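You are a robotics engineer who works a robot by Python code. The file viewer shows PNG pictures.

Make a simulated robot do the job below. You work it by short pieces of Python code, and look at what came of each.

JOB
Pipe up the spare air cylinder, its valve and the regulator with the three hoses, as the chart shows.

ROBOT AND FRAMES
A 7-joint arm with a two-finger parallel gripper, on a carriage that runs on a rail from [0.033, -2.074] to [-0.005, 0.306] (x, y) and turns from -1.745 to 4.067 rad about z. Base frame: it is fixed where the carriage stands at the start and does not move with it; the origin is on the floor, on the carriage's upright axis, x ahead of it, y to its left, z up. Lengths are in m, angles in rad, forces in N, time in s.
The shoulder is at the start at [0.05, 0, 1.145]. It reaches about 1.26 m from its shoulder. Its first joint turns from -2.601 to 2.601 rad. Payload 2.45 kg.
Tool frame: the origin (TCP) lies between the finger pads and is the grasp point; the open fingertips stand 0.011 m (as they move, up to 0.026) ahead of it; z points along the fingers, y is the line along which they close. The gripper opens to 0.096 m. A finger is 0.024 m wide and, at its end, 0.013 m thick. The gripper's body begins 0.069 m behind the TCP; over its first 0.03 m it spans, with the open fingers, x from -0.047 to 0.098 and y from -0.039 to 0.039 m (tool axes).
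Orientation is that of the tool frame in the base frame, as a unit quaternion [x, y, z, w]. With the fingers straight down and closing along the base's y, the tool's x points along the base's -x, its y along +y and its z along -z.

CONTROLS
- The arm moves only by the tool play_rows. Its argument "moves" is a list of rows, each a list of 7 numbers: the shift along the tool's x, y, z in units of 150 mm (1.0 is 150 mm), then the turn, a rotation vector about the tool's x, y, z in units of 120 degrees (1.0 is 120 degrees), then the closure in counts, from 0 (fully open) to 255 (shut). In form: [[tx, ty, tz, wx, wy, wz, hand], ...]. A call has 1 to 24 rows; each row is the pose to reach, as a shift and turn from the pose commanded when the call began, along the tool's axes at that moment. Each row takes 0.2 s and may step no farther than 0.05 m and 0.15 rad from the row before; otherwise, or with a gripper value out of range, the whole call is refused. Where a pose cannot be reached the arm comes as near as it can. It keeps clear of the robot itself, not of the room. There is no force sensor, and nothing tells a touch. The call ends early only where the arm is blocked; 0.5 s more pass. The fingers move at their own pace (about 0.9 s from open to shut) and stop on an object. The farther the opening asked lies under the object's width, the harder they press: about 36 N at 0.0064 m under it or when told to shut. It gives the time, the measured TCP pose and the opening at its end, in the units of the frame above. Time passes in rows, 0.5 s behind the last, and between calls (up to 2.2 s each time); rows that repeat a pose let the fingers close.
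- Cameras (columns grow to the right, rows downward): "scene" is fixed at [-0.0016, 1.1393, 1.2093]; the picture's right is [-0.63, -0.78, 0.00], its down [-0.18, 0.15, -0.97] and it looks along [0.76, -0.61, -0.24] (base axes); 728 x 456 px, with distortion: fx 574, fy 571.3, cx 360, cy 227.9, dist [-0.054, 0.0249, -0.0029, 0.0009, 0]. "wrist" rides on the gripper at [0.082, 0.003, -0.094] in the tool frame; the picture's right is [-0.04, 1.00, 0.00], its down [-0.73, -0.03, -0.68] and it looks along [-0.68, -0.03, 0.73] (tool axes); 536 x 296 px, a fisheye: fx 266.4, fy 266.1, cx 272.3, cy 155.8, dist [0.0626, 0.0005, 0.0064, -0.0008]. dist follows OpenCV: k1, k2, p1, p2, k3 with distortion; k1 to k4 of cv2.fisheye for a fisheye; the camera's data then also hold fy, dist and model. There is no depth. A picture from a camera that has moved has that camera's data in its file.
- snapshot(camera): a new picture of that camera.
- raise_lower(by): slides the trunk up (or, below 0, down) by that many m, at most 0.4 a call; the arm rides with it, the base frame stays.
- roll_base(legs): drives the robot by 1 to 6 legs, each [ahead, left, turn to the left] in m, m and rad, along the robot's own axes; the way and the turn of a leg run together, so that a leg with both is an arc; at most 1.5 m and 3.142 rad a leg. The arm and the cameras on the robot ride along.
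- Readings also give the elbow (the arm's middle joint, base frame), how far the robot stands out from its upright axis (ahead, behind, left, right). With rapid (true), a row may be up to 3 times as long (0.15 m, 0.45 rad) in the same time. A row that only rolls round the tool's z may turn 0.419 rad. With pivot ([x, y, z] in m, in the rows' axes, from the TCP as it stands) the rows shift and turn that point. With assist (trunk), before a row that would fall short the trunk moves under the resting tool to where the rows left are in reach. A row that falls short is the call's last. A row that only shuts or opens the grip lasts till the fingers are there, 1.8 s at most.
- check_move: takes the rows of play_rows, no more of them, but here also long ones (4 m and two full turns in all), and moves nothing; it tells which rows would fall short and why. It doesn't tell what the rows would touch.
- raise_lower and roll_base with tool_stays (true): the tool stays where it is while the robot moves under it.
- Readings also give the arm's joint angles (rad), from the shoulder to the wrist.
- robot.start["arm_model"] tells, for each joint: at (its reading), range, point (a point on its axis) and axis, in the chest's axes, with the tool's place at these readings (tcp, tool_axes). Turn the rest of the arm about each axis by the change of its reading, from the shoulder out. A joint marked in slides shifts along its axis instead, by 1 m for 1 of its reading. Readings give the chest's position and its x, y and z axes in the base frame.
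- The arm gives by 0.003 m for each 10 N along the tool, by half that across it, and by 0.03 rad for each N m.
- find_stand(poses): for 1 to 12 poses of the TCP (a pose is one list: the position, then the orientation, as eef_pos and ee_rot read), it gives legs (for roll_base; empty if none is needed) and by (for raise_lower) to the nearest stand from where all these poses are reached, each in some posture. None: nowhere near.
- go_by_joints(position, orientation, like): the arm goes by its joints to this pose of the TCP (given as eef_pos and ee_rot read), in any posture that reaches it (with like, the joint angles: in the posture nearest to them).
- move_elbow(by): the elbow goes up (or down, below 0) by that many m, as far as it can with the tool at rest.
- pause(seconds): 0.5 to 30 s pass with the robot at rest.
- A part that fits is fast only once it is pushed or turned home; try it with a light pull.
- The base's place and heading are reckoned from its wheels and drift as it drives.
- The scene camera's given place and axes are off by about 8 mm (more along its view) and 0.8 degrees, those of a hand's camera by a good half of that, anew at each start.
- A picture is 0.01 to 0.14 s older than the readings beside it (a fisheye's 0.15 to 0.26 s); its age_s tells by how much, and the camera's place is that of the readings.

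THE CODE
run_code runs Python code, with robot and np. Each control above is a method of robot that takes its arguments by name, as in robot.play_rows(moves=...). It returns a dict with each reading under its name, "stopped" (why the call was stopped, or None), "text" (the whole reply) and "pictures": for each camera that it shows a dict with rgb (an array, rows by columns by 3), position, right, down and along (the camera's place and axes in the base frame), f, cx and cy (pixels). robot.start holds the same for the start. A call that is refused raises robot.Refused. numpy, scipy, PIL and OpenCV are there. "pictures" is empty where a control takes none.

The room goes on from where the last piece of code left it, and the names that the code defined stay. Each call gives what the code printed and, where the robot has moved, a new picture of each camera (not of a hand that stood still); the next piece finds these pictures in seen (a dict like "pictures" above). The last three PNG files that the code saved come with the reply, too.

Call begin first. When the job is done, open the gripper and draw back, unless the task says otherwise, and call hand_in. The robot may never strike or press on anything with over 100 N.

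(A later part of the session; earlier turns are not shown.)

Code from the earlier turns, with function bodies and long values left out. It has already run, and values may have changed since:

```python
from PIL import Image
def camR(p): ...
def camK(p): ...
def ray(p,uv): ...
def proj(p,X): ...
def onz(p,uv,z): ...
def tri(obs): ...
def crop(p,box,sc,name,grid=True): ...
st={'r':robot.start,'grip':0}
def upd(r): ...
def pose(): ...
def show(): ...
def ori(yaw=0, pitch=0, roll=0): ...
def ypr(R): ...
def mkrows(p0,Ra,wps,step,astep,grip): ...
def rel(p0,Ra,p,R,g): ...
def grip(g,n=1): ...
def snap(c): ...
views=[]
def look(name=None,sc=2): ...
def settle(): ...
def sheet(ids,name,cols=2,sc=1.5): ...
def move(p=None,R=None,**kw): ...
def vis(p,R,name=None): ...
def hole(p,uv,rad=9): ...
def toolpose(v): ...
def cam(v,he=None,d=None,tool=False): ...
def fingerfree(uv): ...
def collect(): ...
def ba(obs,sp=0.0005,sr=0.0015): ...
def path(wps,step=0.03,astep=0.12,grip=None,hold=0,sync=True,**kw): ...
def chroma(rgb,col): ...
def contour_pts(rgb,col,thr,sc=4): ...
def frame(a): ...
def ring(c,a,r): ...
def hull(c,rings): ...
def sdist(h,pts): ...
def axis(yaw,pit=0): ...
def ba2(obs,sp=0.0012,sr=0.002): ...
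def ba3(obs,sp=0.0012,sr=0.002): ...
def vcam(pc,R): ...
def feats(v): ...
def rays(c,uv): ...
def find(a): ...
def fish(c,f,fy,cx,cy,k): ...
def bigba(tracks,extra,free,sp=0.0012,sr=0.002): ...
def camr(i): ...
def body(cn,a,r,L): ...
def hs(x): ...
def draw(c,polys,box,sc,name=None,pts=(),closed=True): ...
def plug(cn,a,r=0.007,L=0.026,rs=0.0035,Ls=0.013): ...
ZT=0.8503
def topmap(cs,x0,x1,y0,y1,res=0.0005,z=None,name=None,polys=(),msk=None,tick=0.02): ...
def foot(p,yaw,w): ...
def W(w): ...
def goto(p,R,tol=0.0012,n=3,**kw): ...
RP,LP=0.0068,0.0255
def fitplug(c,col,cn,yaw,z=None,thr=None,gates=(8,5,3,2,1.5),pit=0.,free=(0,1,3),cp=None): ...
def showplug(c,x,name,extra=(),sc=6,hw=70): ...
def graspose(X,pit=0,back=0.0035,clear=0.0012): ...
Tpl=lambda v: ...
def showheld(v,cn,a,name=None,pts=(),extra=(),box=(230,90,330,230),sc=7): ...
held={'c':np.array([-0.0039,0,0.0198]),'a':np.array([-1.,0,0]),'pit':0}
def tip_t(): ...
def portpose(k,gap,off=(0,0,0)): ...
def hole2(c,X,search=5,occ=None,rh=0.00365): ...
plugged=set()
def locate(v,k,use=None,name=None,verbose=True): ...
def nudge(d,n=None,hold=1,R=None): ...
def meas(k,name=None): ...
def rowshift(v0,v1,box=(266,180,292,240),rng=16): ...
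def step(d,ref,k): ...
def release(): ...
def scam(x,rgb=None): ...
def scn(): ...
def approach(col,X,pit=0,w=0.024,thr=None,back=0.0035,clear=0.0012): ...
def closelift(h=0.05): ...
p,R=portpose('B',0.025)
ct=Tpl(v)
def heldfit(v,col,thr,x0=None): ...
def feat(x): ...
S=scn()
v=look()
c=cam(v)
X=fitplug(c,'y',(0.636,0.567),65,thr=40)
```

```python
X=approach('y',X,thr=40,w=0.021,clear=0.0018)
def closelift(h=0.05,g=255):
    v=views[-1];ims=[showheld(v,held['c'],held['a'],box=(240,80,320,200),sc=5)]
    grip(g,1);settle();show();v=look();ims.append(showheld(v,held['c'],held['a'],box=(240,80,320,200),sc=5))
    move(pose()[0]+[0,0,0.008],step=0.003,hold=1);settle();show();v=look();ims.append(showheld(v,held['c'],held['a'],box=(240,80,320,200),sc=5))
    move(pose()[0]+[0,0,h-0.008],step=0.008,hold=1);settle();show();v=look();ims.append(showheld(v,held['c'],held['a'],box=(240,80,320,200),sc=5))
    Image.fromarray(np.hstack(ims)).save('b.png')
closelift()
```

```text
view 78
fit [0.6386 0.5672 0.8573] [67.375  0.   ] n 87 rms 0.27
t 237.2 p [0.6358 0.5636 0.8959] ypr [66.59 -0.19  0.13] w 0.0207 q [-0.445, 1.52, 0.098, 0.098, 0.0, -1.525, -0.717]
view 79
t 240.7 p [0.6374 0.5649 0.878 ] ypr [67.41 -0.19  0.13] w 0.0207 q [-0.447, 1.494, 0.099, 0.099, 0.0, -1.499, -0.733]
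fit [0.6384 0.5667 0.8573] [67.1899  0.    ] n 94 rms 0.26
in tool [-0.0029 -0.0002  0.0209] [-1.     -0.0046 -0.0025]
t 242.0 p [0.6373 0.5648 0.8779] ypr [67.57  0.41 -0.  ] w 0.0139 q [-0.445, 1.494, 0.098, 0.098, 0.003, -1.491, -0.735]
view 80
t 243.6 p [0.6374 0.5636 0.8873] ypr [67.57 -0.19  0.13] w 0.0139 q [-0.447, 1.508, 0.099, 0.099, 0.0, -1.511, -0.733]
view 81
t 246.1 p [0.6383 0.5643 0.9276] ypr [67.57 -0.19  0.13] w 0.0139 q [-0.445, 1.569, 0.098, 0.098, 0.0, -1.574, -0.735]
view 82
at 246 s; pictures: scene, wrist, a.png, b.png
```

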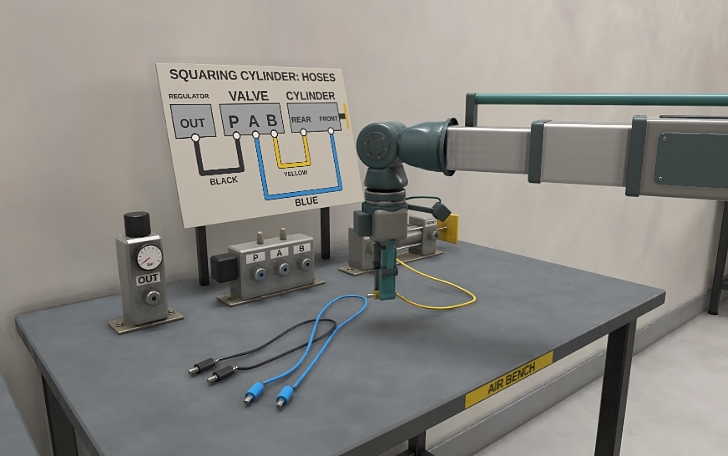

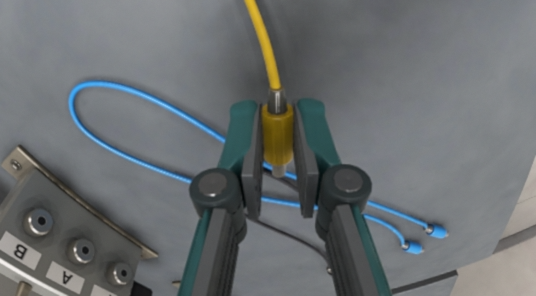

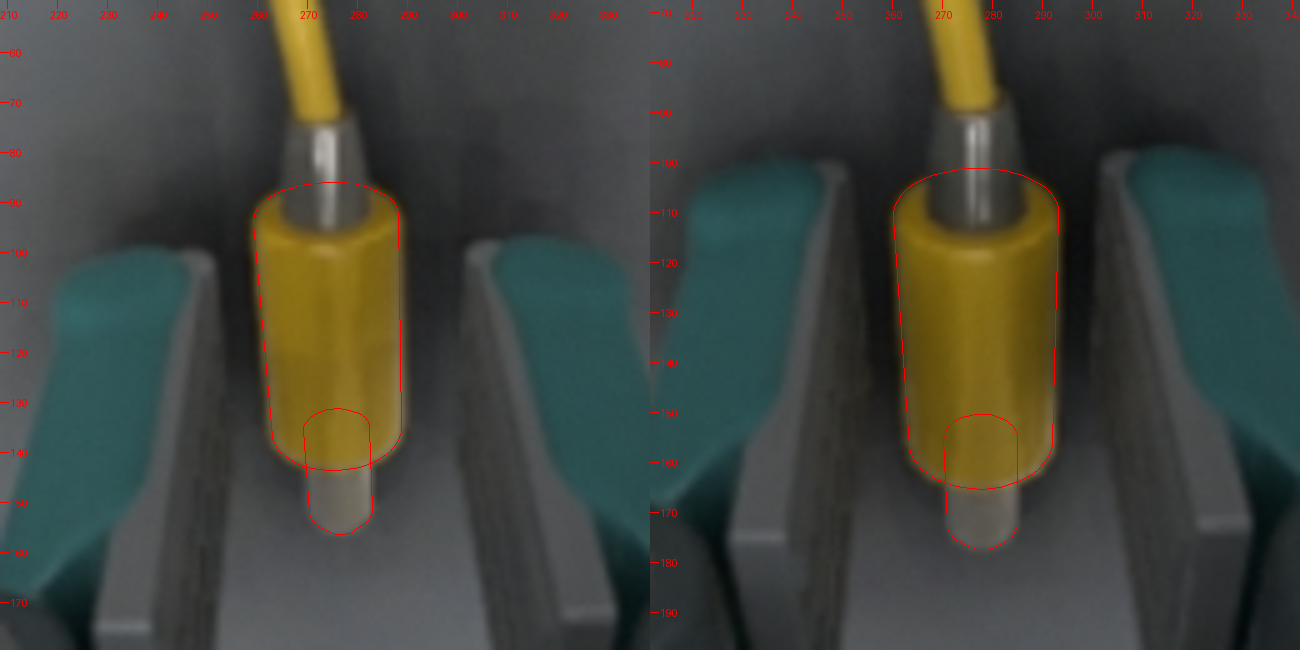

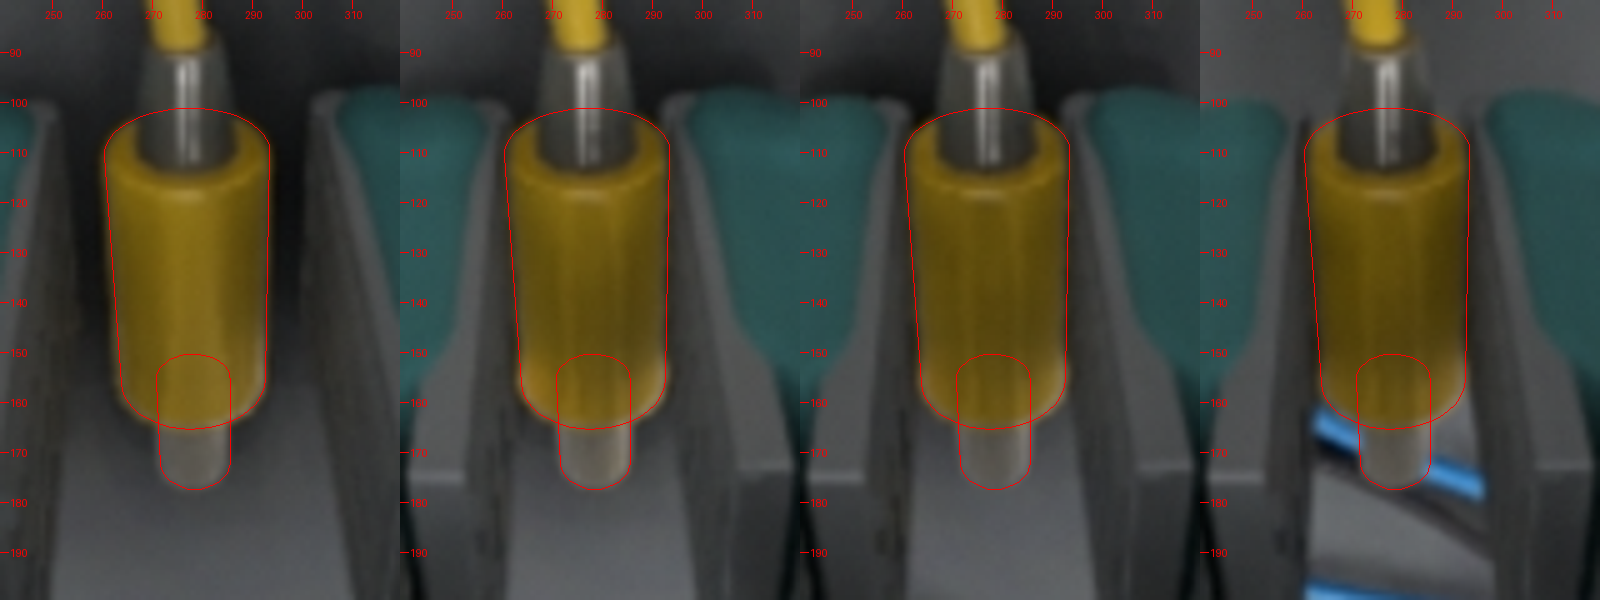

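```python
def closein(k,gaps=(0.014,0.008,0.005),gain=0.6):
    e=meas(k,'');ims=[np.array(views[-1]['_im'])]
    for gap in gaps:
        nudge([-gap-e[0],-e[1]*gain,-e[2]*gain]);e=meas(k,'')
    ims.append(np.array(views[-1]['_im']));Image.fromarray(np.hstack(ims)).save('a.png');return e
p,R=portpose('B',0.025)
path([([0.70,0.565,0.94],ori(40)),(p+[-0.02,0,0.005],R)],step=0.02,astep=0.1)
goto(p,R);e=closein('B');show()
```

```text
view 83
B tip-port (along,left,up) mm [-25.39  -0.15  -0.93] axis yaw,pit [0.07 0.16] corr [ 0.4 -1.3 -0.6 -0.3  0.2 -0.9] [('B', np.float64(0.87)), ('P', np.float64(0.82))] res 0.6
view 84
B tip-port (along,left,up) mm [-14.02  -1.08  -0.27] axis yaw,pit [0.14 0.11] corr [-0.1 -0.5 -0.3  0.5  0.1 -0.7] [('B', np.float64(0.89)), ('P', np.float64(0.78))] res 0.5
view 85
B tip-port (along,left,up) mm [-8.37 -0.56 -1.43] axis yaw,pit [0.12 0.17] corr [ 0.  -0.7  0.2  0.3 -0.  -0.4] [('B', np.float64(0.88)), ('P', np.float64(0.81))] res 0.3
view 86
B tip-port (along,left,up) mm [-5.04 -0.2  -0.24] axis yaw,pit [0.15 0.17] corr [ 0.  -0.1  0.4  0.2 -0.1 -0. ] [('B', np.float64(0.9)), ('P', np.float64(0.8))] res 0.2
t 255.7 p [0.8225 0.5632 0.9254] ypr [ 1.15 -0.   -0.11] w 0.0139 q [-0.349, 1.567, 0.183, 0.183, -0.002, -1.567, 0.328]
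at 256 s; pictures: scene, wrist, a.png
```

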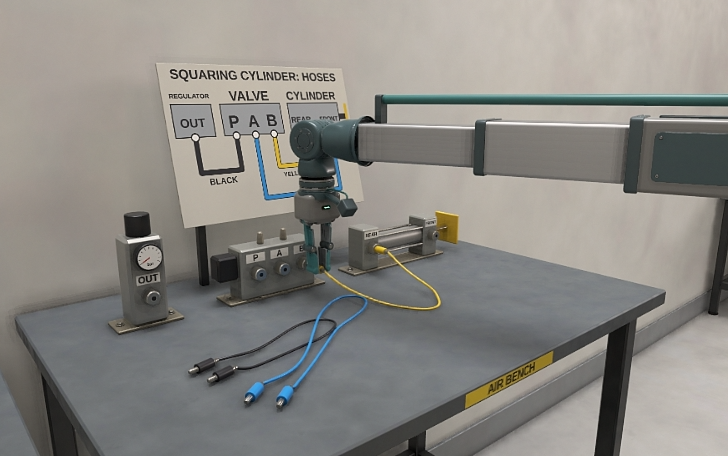

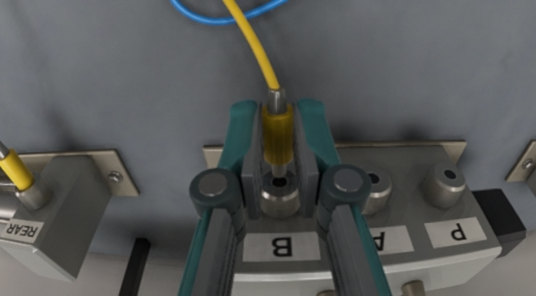

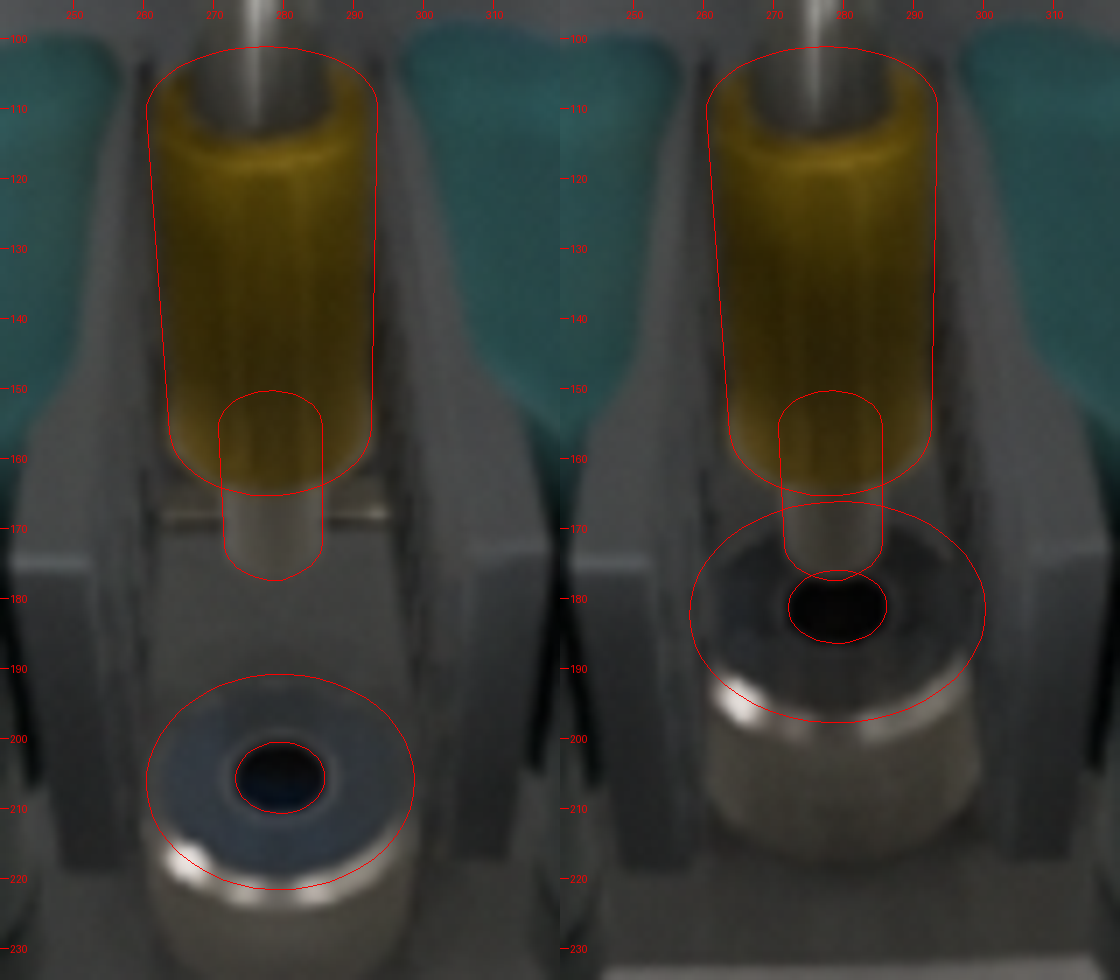

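```python
def push(k,ds,e0=None,lat=(0,0)):
    ims=[];ref=views[-1]
    for i,d in enumerate(ds):
        nudge([d,lat[0] if i==0 else 0,lat[1] if i==0 else 0],n=max(2,int(abs(d)/0.002)));st['cmd']+=d;settle();v=look();e=locate(v,k,name='',verbose=False);ims.append(np.array(v['_im']))
        print('cmd depth',round(st['cmd']*1000,1),'est',(e*1000).round(1),ypr(pose()[1]),'chest',st['r']['chest axes'][0][2],'plug px',rowshift(ref,v,(266,95,290,145),6),'port px',rowshift(ref,v,(266,190,292,240),20),'w',v['w'])
    Image.fromarray(np.hstack(ims[-3:])).save('a.png');return e
st['cmd']=e[0];e=push('B',[0.004,0.004],lat=(-e[1]*.5,-e[2]*.5))
```

```text
view 87
cmd depth -1.0 est [-0.7 -1.  -0.2] [ 1.15 -0.   -0.11] chest 0.0 plug px [0.   0.25 0.98] port px [ 1.625 -4.75   0.95 ] w 0.0139
view 88
cmd depth 3.0 est [2.3 0.1 0.2] [ 1.15  0.11 -0.12] chest 0.0002 plug px [ 0.    -0.125  0.98 ] port px [ 0.125 -9.     0.92 ] w 0.0139
at 259 s; pictures: scene, wrist, a.png
```

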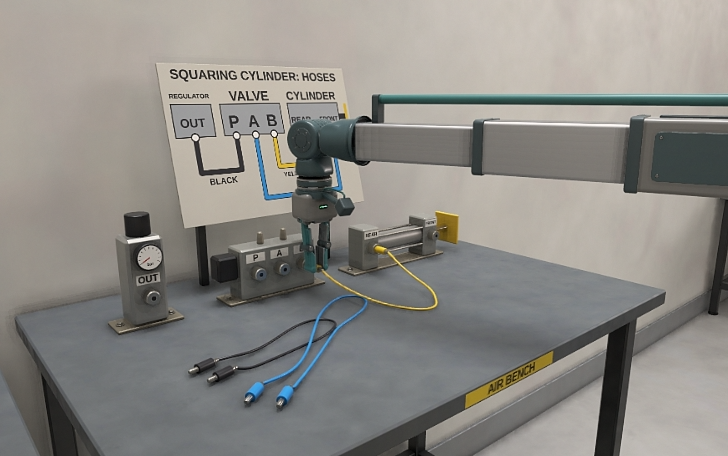

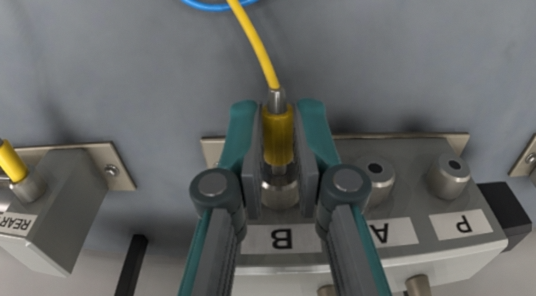

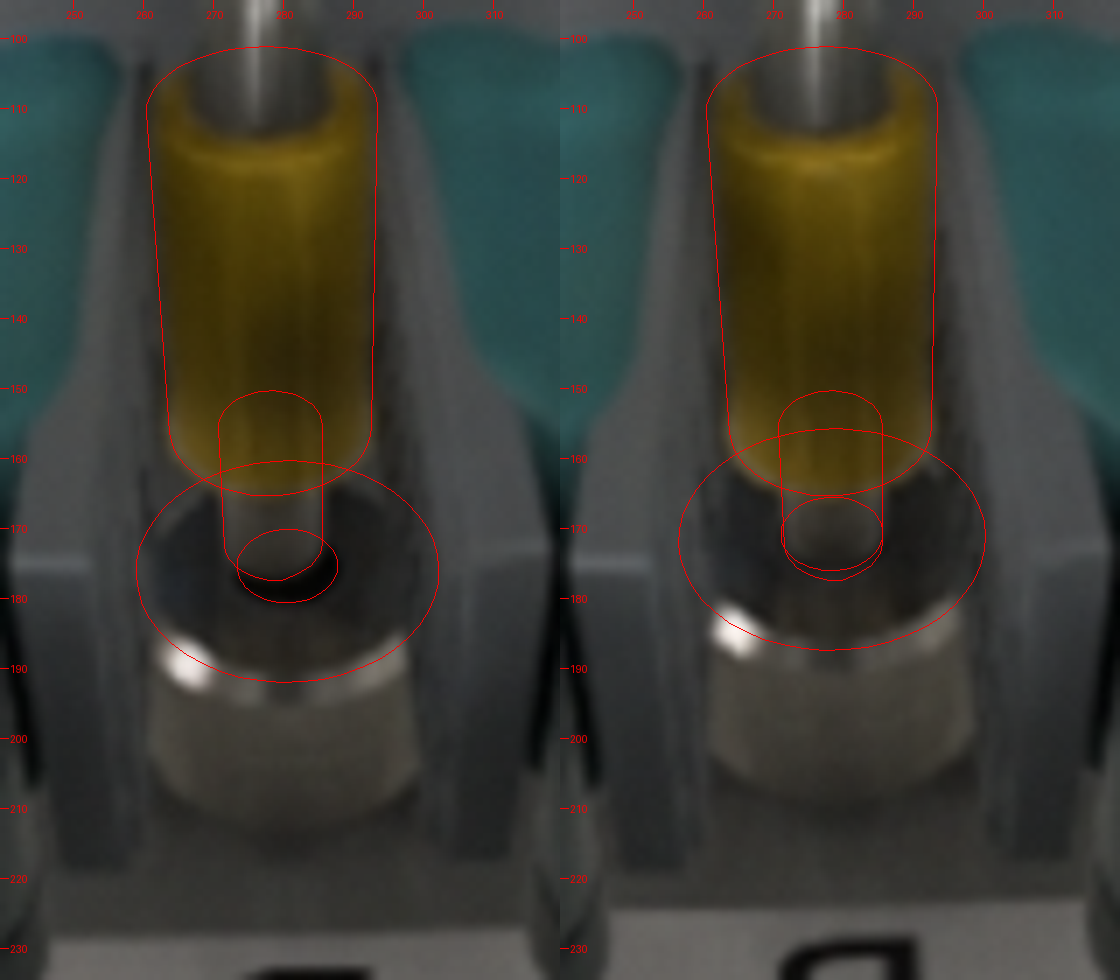

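```python
e=push('B',[0.005,0.004,0.0035])
```

```text
view 89
cmd depth 8.0 est [6.7 0.2 0.2] [ 1.26 -0.12 -0.11] chest 0.0005 plug px [ 0.   -0.25  0.98] port px [-0.125 -4.5    0.99 ] w 0.0139
view 90
cmd depth 12.0 est [ 7.8 -0.1  0.3] [ 1.15 -0.34 -0.11] chest 0.001 plug px [0.   0.   0.99] port px [-0.125 -6.     0.98 ] w 0.0139
view 91
cmd depth 15.5 est [11.3 -0.   0.4] [ 1.26 -0.57  0.01] chest 0.0008 plug px [ 0.    -0.125  0.97 ] port px [ -0.25  -10.125   0.97 ] w 0.0139
at 263 s; pictures: scene, wrist, a.png
```

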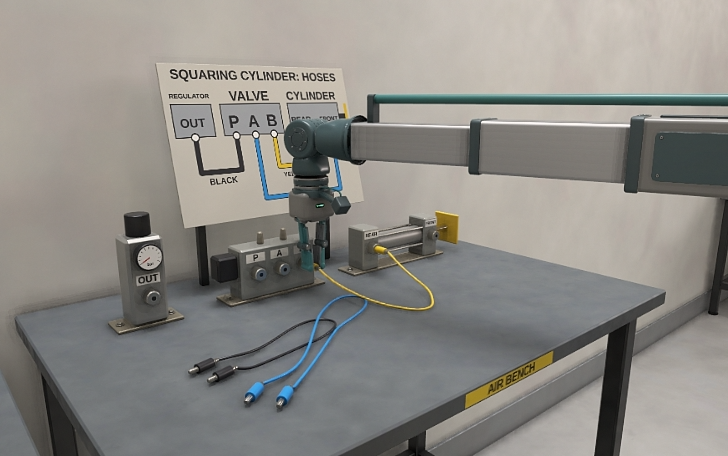

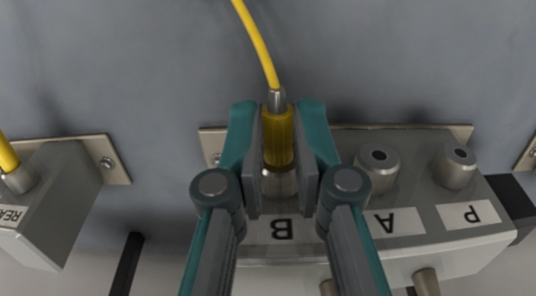

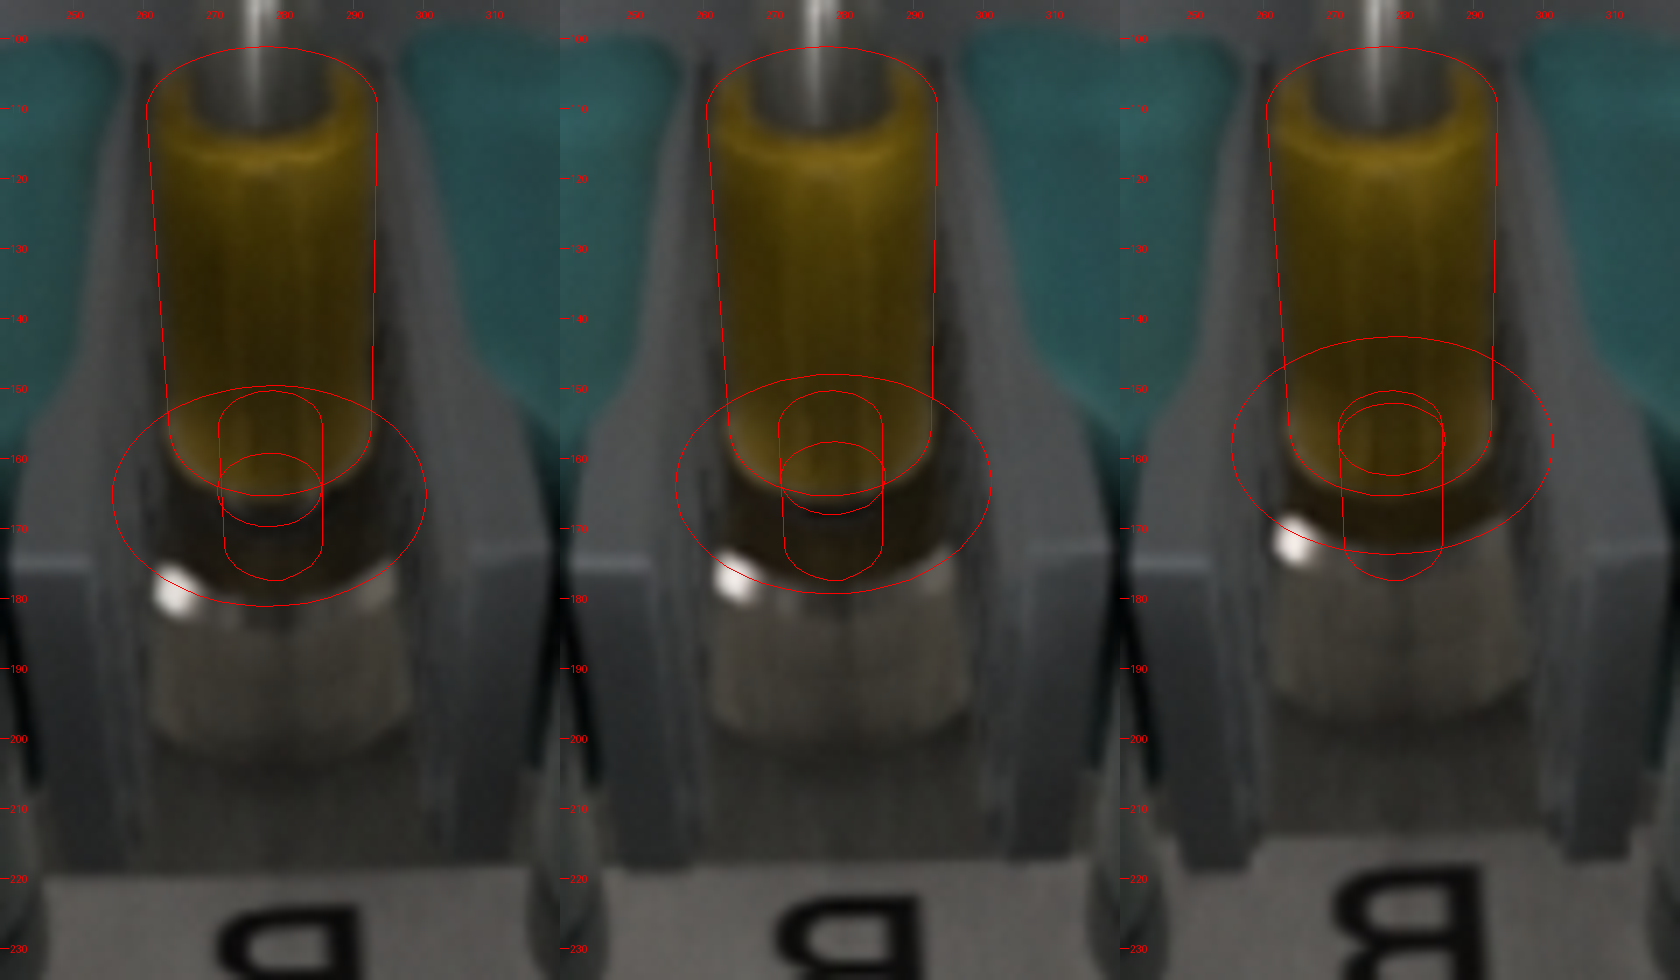

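```python
e=push('B',[0.0015,-0.0055,-0.003,0.003])
```

```text
view 92
cmd depth 17.0 est [12.9  0.2  0.4] [ 1.15 -0.69 -0.11] chest 0.0009 plug px [0.   0.   0.98] port px [-0.125 -1.875  0.99 ] w 0.0139
view 93
cmd depth 11.5 est [13.   0.3  0.1] [ 1.03 -0.   -0.11] chest 0.0002 plug px [0.    0.125 0.98 ] port px [-0.125 -1.75   0.99 ] w 0.0139
view 94
cmd depth 8.5 est [12.7 -0.   0.5] [ 1.15  0.57 -0.01] chest -0.0006 plug px [0.    0.125 0.99 ] port px [-0.125 -1.5    0.99 ] w 0.0139
view 95
cmd depth 11.5 est [12.5 -0.1  0.6] [ 1.03  0.34 -0.12] chest -0.0001 plug px [0.   0.   0.98] port px [-0.125 -1.625  0.99 ] w 0.0139
at 268 s; pictures: scene, wrist, a.png
```

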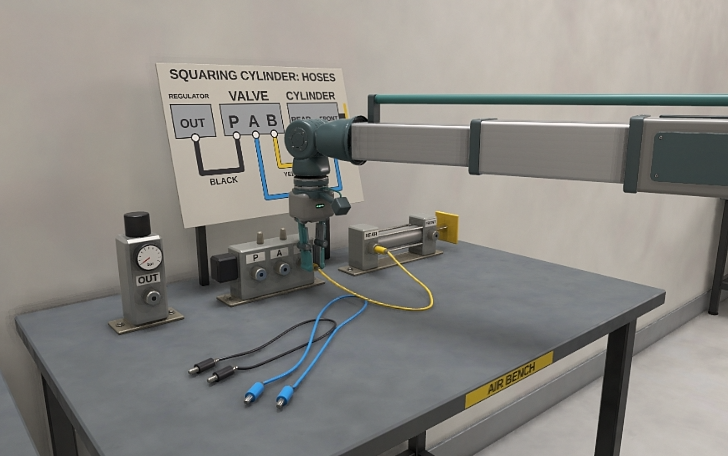

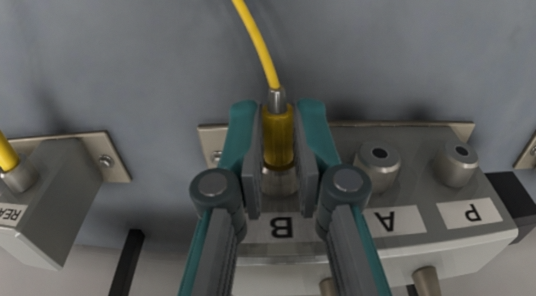

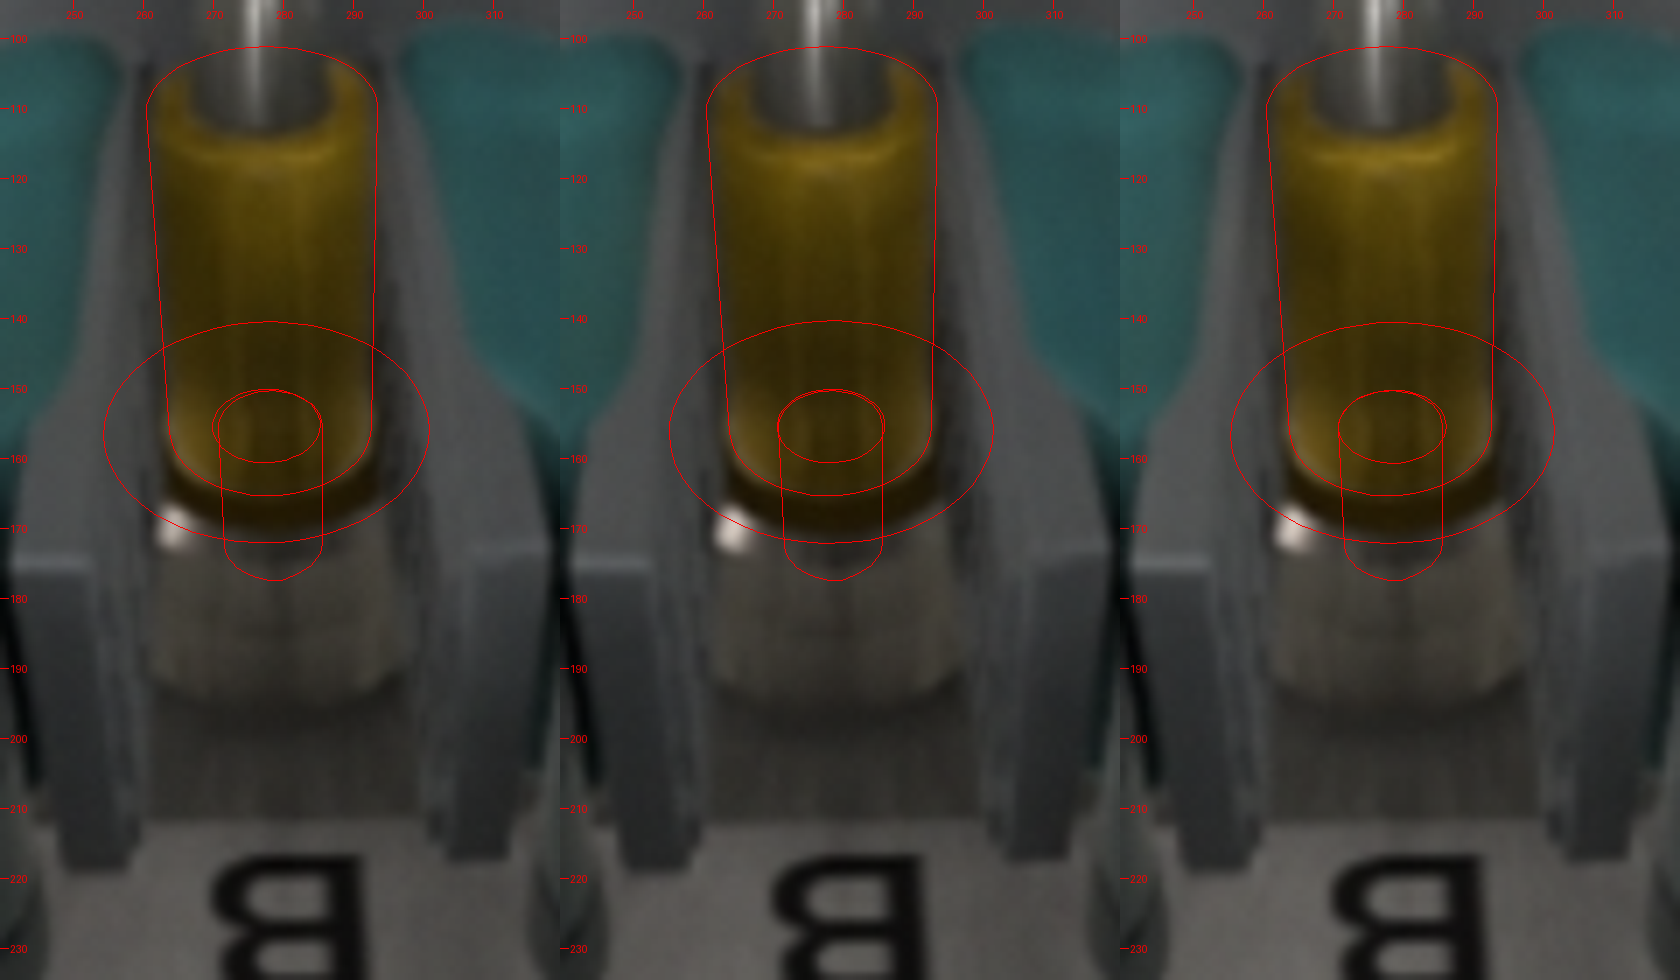

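```python
e=push('B',[0.0055,0.002,-0.0062])
```

```text
view 96
cmd depth 17.0 est [12.7 -0.   0.5] [ 1.26 -0.57 -0.11] chest 0.0007 plug px [ 0.125 -0.125  0.98 ] port px [ 0.    -0.125  1.   ] w 0.0139
view 97
cmd depth 19.0 est [12.8  0.   0.4] [ 1.15 -0.57  0.01] chest 0.001 plug px [0.   0.   0.98] port px [ 0.   -0.25  0.99] w 0.0139
view 98
cmd depth 12.8 est [12.9  0.1  0.4] [1.26 0.12 0.11] chest 0.0003 plug px [0.    0.125 0.99 ] port px [ 0.125 -0.125  1.   ] w 0.0139
at 272 s; pictures: scene, wrist, a.png
```

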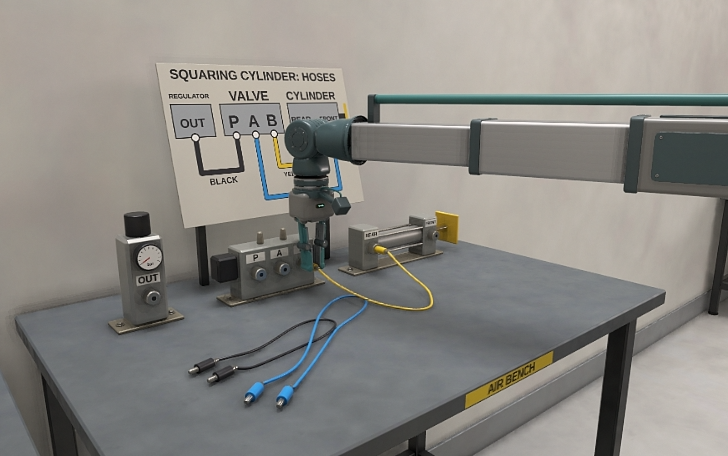

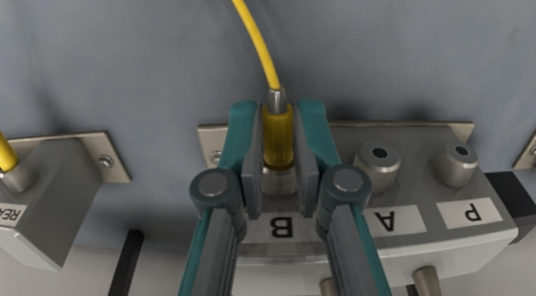

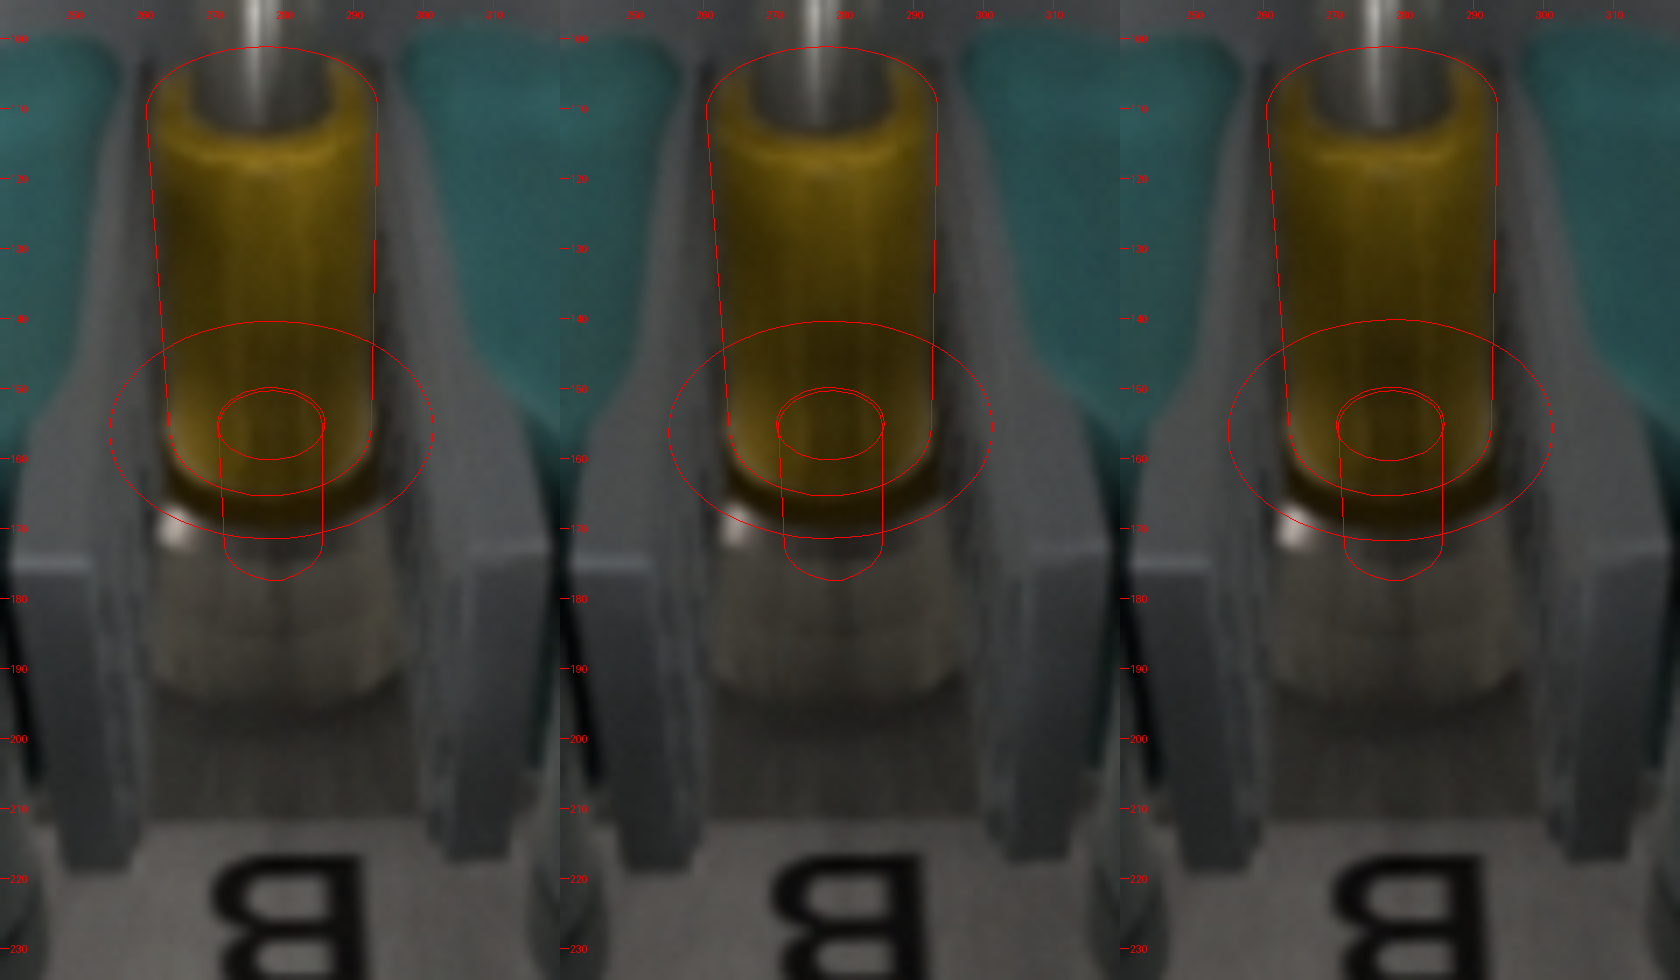

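```python
release();plugged.add('B');grip(W(0.06))
S=scn();b1=onz(S,(256,390),ZT+.007);b2=onz(S,(285.5,393.5),ZT+.007);print(b1,b2)
path([([0.70,0.68,0.99],ori(50))]);vis([b1[0],b1[1]-0.005,0.91],ori(128),'a.png')
c=cam(views[-1])
```

```text
[0.5682 0.8362 0.8573] [0.5375 0.8122 0.8573]
[0.5682 0.8312 0.91  ] [128.  -0.   0.] err [ 0.48  1.95 -1.3  -0.21  0.1   0.2 ]
view 99
at 282 s; pictures: scene, wrist, a.png
```

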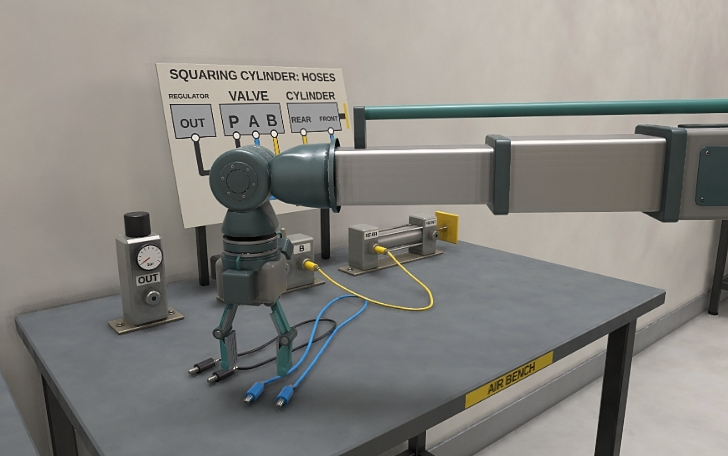

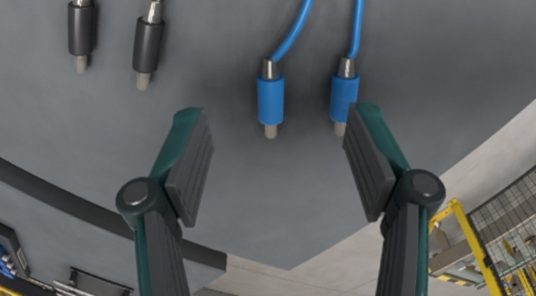

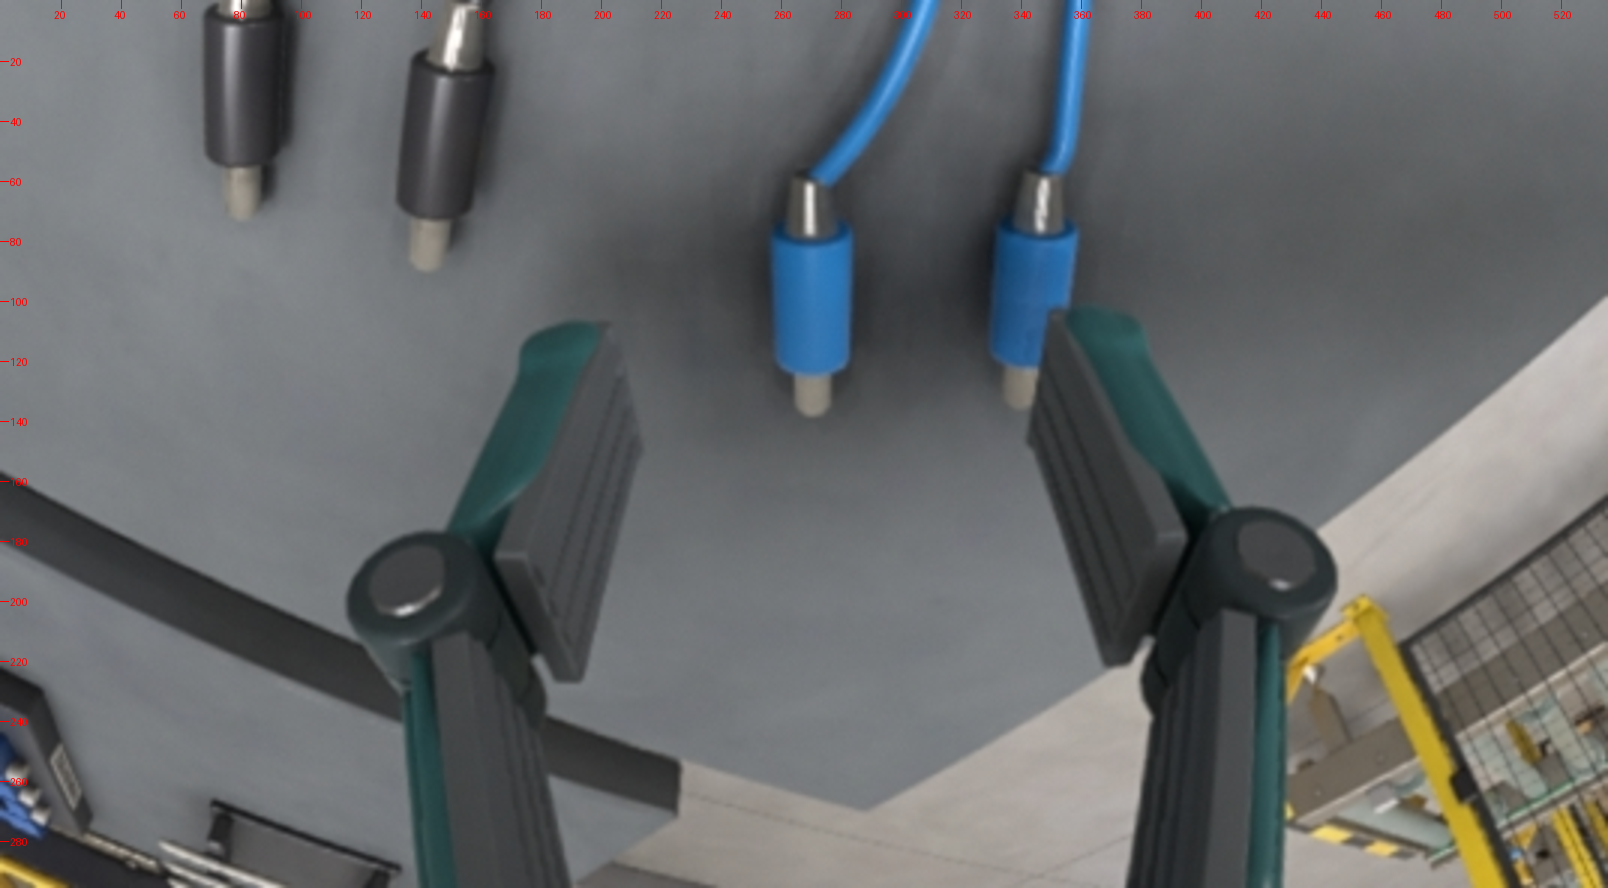

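```python
X=fitplug(c,'b',onz(c,(270,98),ZT+.007),127,thr=45)
X=approach('b',X,thr=40,w=0.021,clear=0.0018)
```

```text
fit [0.5699 0.8366 0.8573] [126.2019   0.    ] n 75 rms 0.25
view 100
fit [0.5706 0.8365 0.8573] [125.7687   0.    ] n 78 rms 0.27
t 285.7 p [0.5727 0.8333 0.8966] ypr [126.36   0.05   0.15] w 0.0215 q [-0.81, 1.529, 0.152, 0.152, 0.0, -1.531, -1.398]
view 101
t 287.8 p [0.5732 0.8334 0.8785] ypr [125.74  -0.     0.  ] w 0.0215 q [-0.81, 1.506, 0.152, 0.152, 0.0, -1.508, -1.389]
fit [0.5706 0.836  0.8573] [125.5511   0.    ] n 80 rms 0.41
in tool [-0.0038  0.0001  0.0207] [-1.     -0.0049 -0.0002]
at 288 s; pictures: scene, wrist, a.png
```

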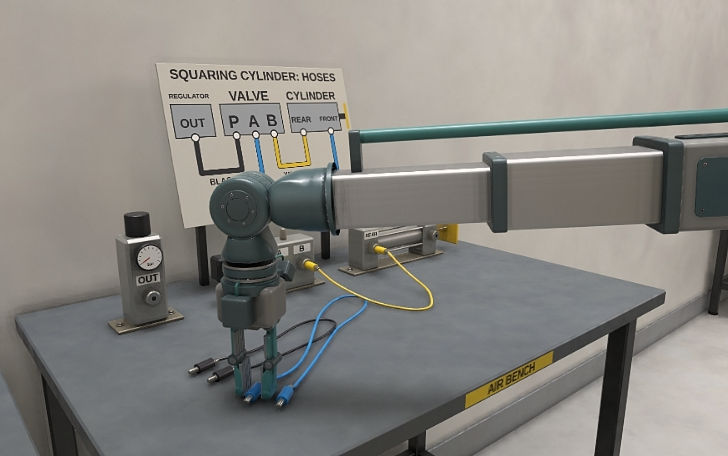

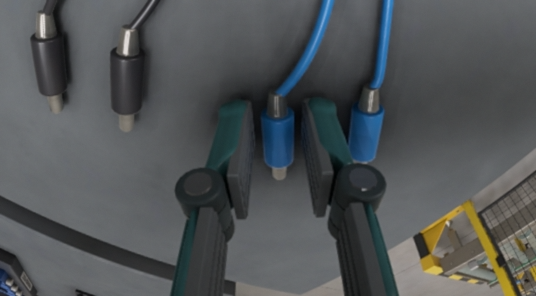

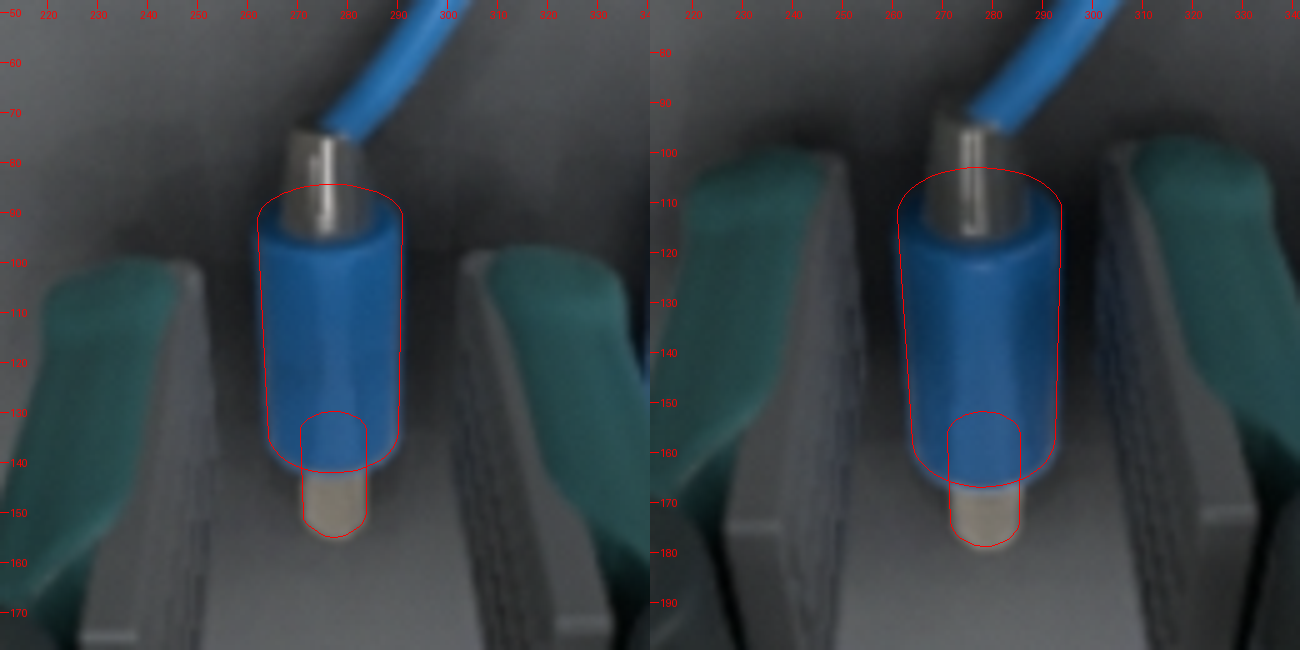

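```python
held['c']+=[-0.0003,0,0]
closelift()
path([([0.55,0.88,1.02],ori(120)),([0.52,0.88,1.16],ori(110))],step=0.02,hold=2);settle();show()
```

```text
t 289.2 p [0.5707 0.8337 0.8786] ypr [125.74  -0.     0.  ] w 0.014 q [-0.81, 1.506, 0.152, 0.152, 0.0, -1.508, -1.388]
view 102
t 290.9 p [0.5716 0.8341 0.8872] ypr [125.74  -0.     0.  ] w 0.014 q [-0.81, 1.515, 0.152, 0.152, 0.0, -1.517, -1.389]
view 103
t 293.0 p [0.5739 0.8334 0.928 ] ypr [125.74  -0.     0.  ] w 0.014 q [-0.808, 1.571, 0.152, 0.152, 0.0, -1.573, -1.389]
view 104
t 297.1 p [0.5187 0.8805 1.1592] ypr [110.2   -0.17   0.44] w 0.0136 q [-0.902, 1.864, 0.169, 0.169, 0.002, -1.873, -1.021]
at 297 s; pictures: scene, wrist, b.png
```

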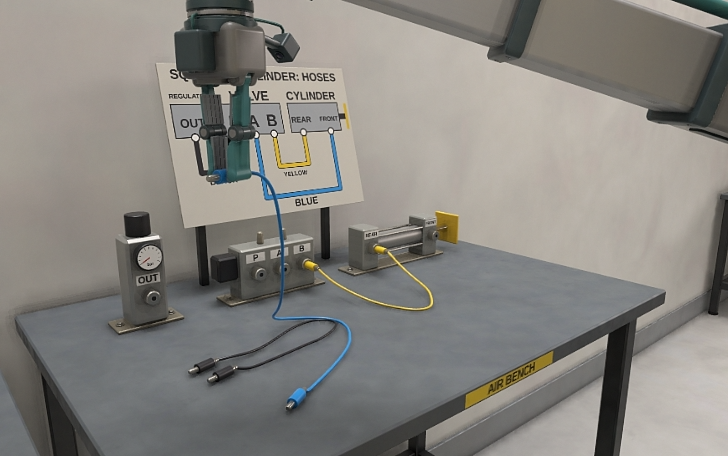

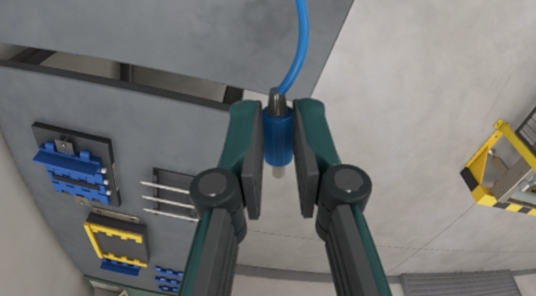

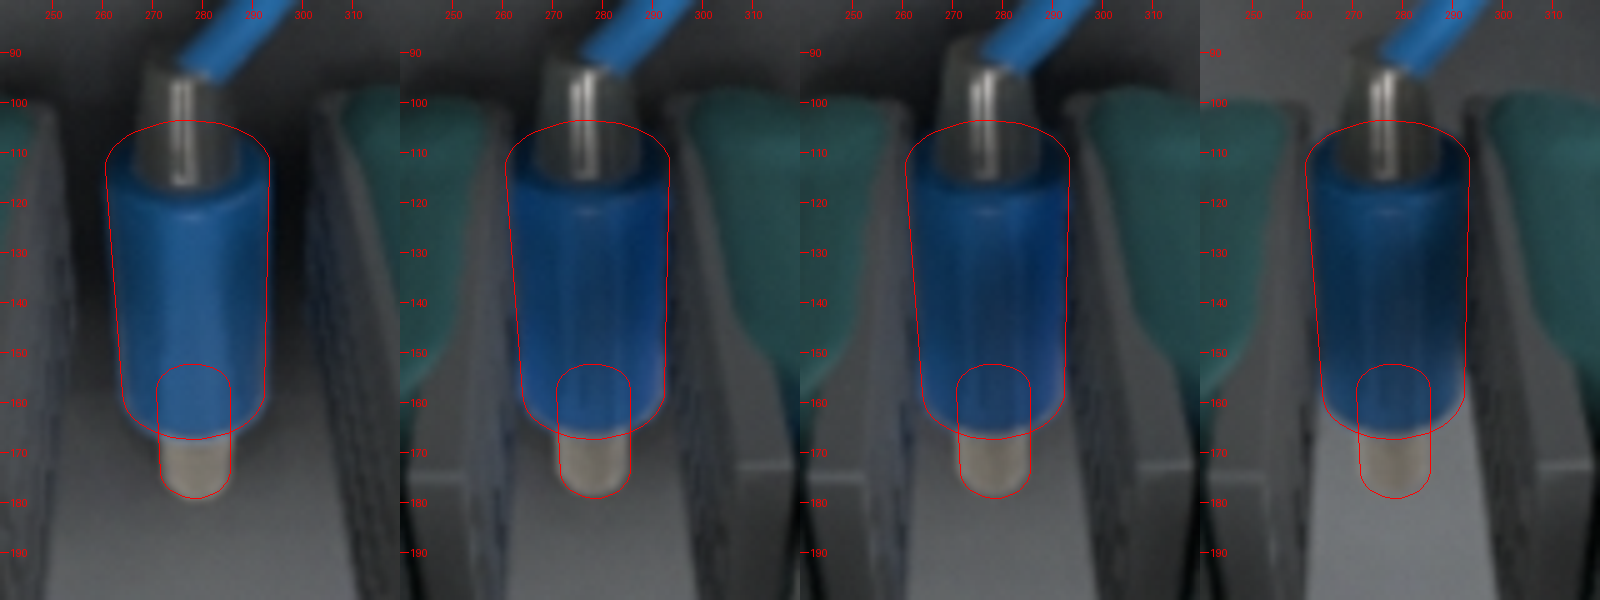

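```python
held['c']=np.array([-0.0038,0,0.0209])
path([([0.53,0.62,1.12],ori(80)),([0.55,0.42,1.0],ori(20)),([0.60,0.28,0.95],ori(-10))],step=0.02,astep=0.1,hold=1);show()
Image.fromarray(scn()['rgb']).save('b.png')
p,R=portpose('FRONT',0.025)
path([([0.70,0.21,0.935],ori(0)),(p+[-0.02,0,0.005],R)],step=0.015,astep=0.1)
goto(p,R);e=closein('FRONT');show()
```

```text
t 305.7 p [0.599  0.2804 0.9509] ypr [-9.98  0.07  0.47] w 0.0142 q [0.003, 1.611, 0.047, 0.047, 0.007, -1.607, 0.169]
view 105
FRONT tip-port (along,left,up) mm [-23.8    0.53  -2.34] axis yaw,pit [0.07 0.18] corr [-0.3 -0.4 -0.5 -0.   0.2 -0.1] [('FRONT', np.float64(0.88))] res 0.1
view 106
FRONT tip-port (along,left,up) mm [-14.7   -0.73  -0.47] axis yaw,pit [0.06 0.14] corr [-0.5 -0.4 -0.6 -0.1  0.2 -0.1] [('FRONT', np.float64(0.88))] res 0.1
view 107
FRONT tip-port (along,left,up) mm [-7.96 -0.97  0.64] axis yaw,pit [0.02 0.22] corr [-0.3 -0.3 -0.4 -0.   0.1 -0.1] [('FRONT', np.float64(0.9))] res 0.1
view 108
FRONT tip-port (along,left,up) mm [-4.81 -0.72  0.41] axis yaw,pit [0.04 0.17] corr [-0.2 -0.1 -0.3 -0.   0.1 -0. ] [('FRONT', np.float64(0.89))] res 0.0
t 316.8 p [0.8289 0.207  0.9259] ypr [ 1.03  0.11 -0.34] w 0.0134 q [0.091, 1.567, 0.162, 0.162, -0.007, -1.564, -0.112]
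at 317 s; pictures: scene, wrist, b.png, a.png
```

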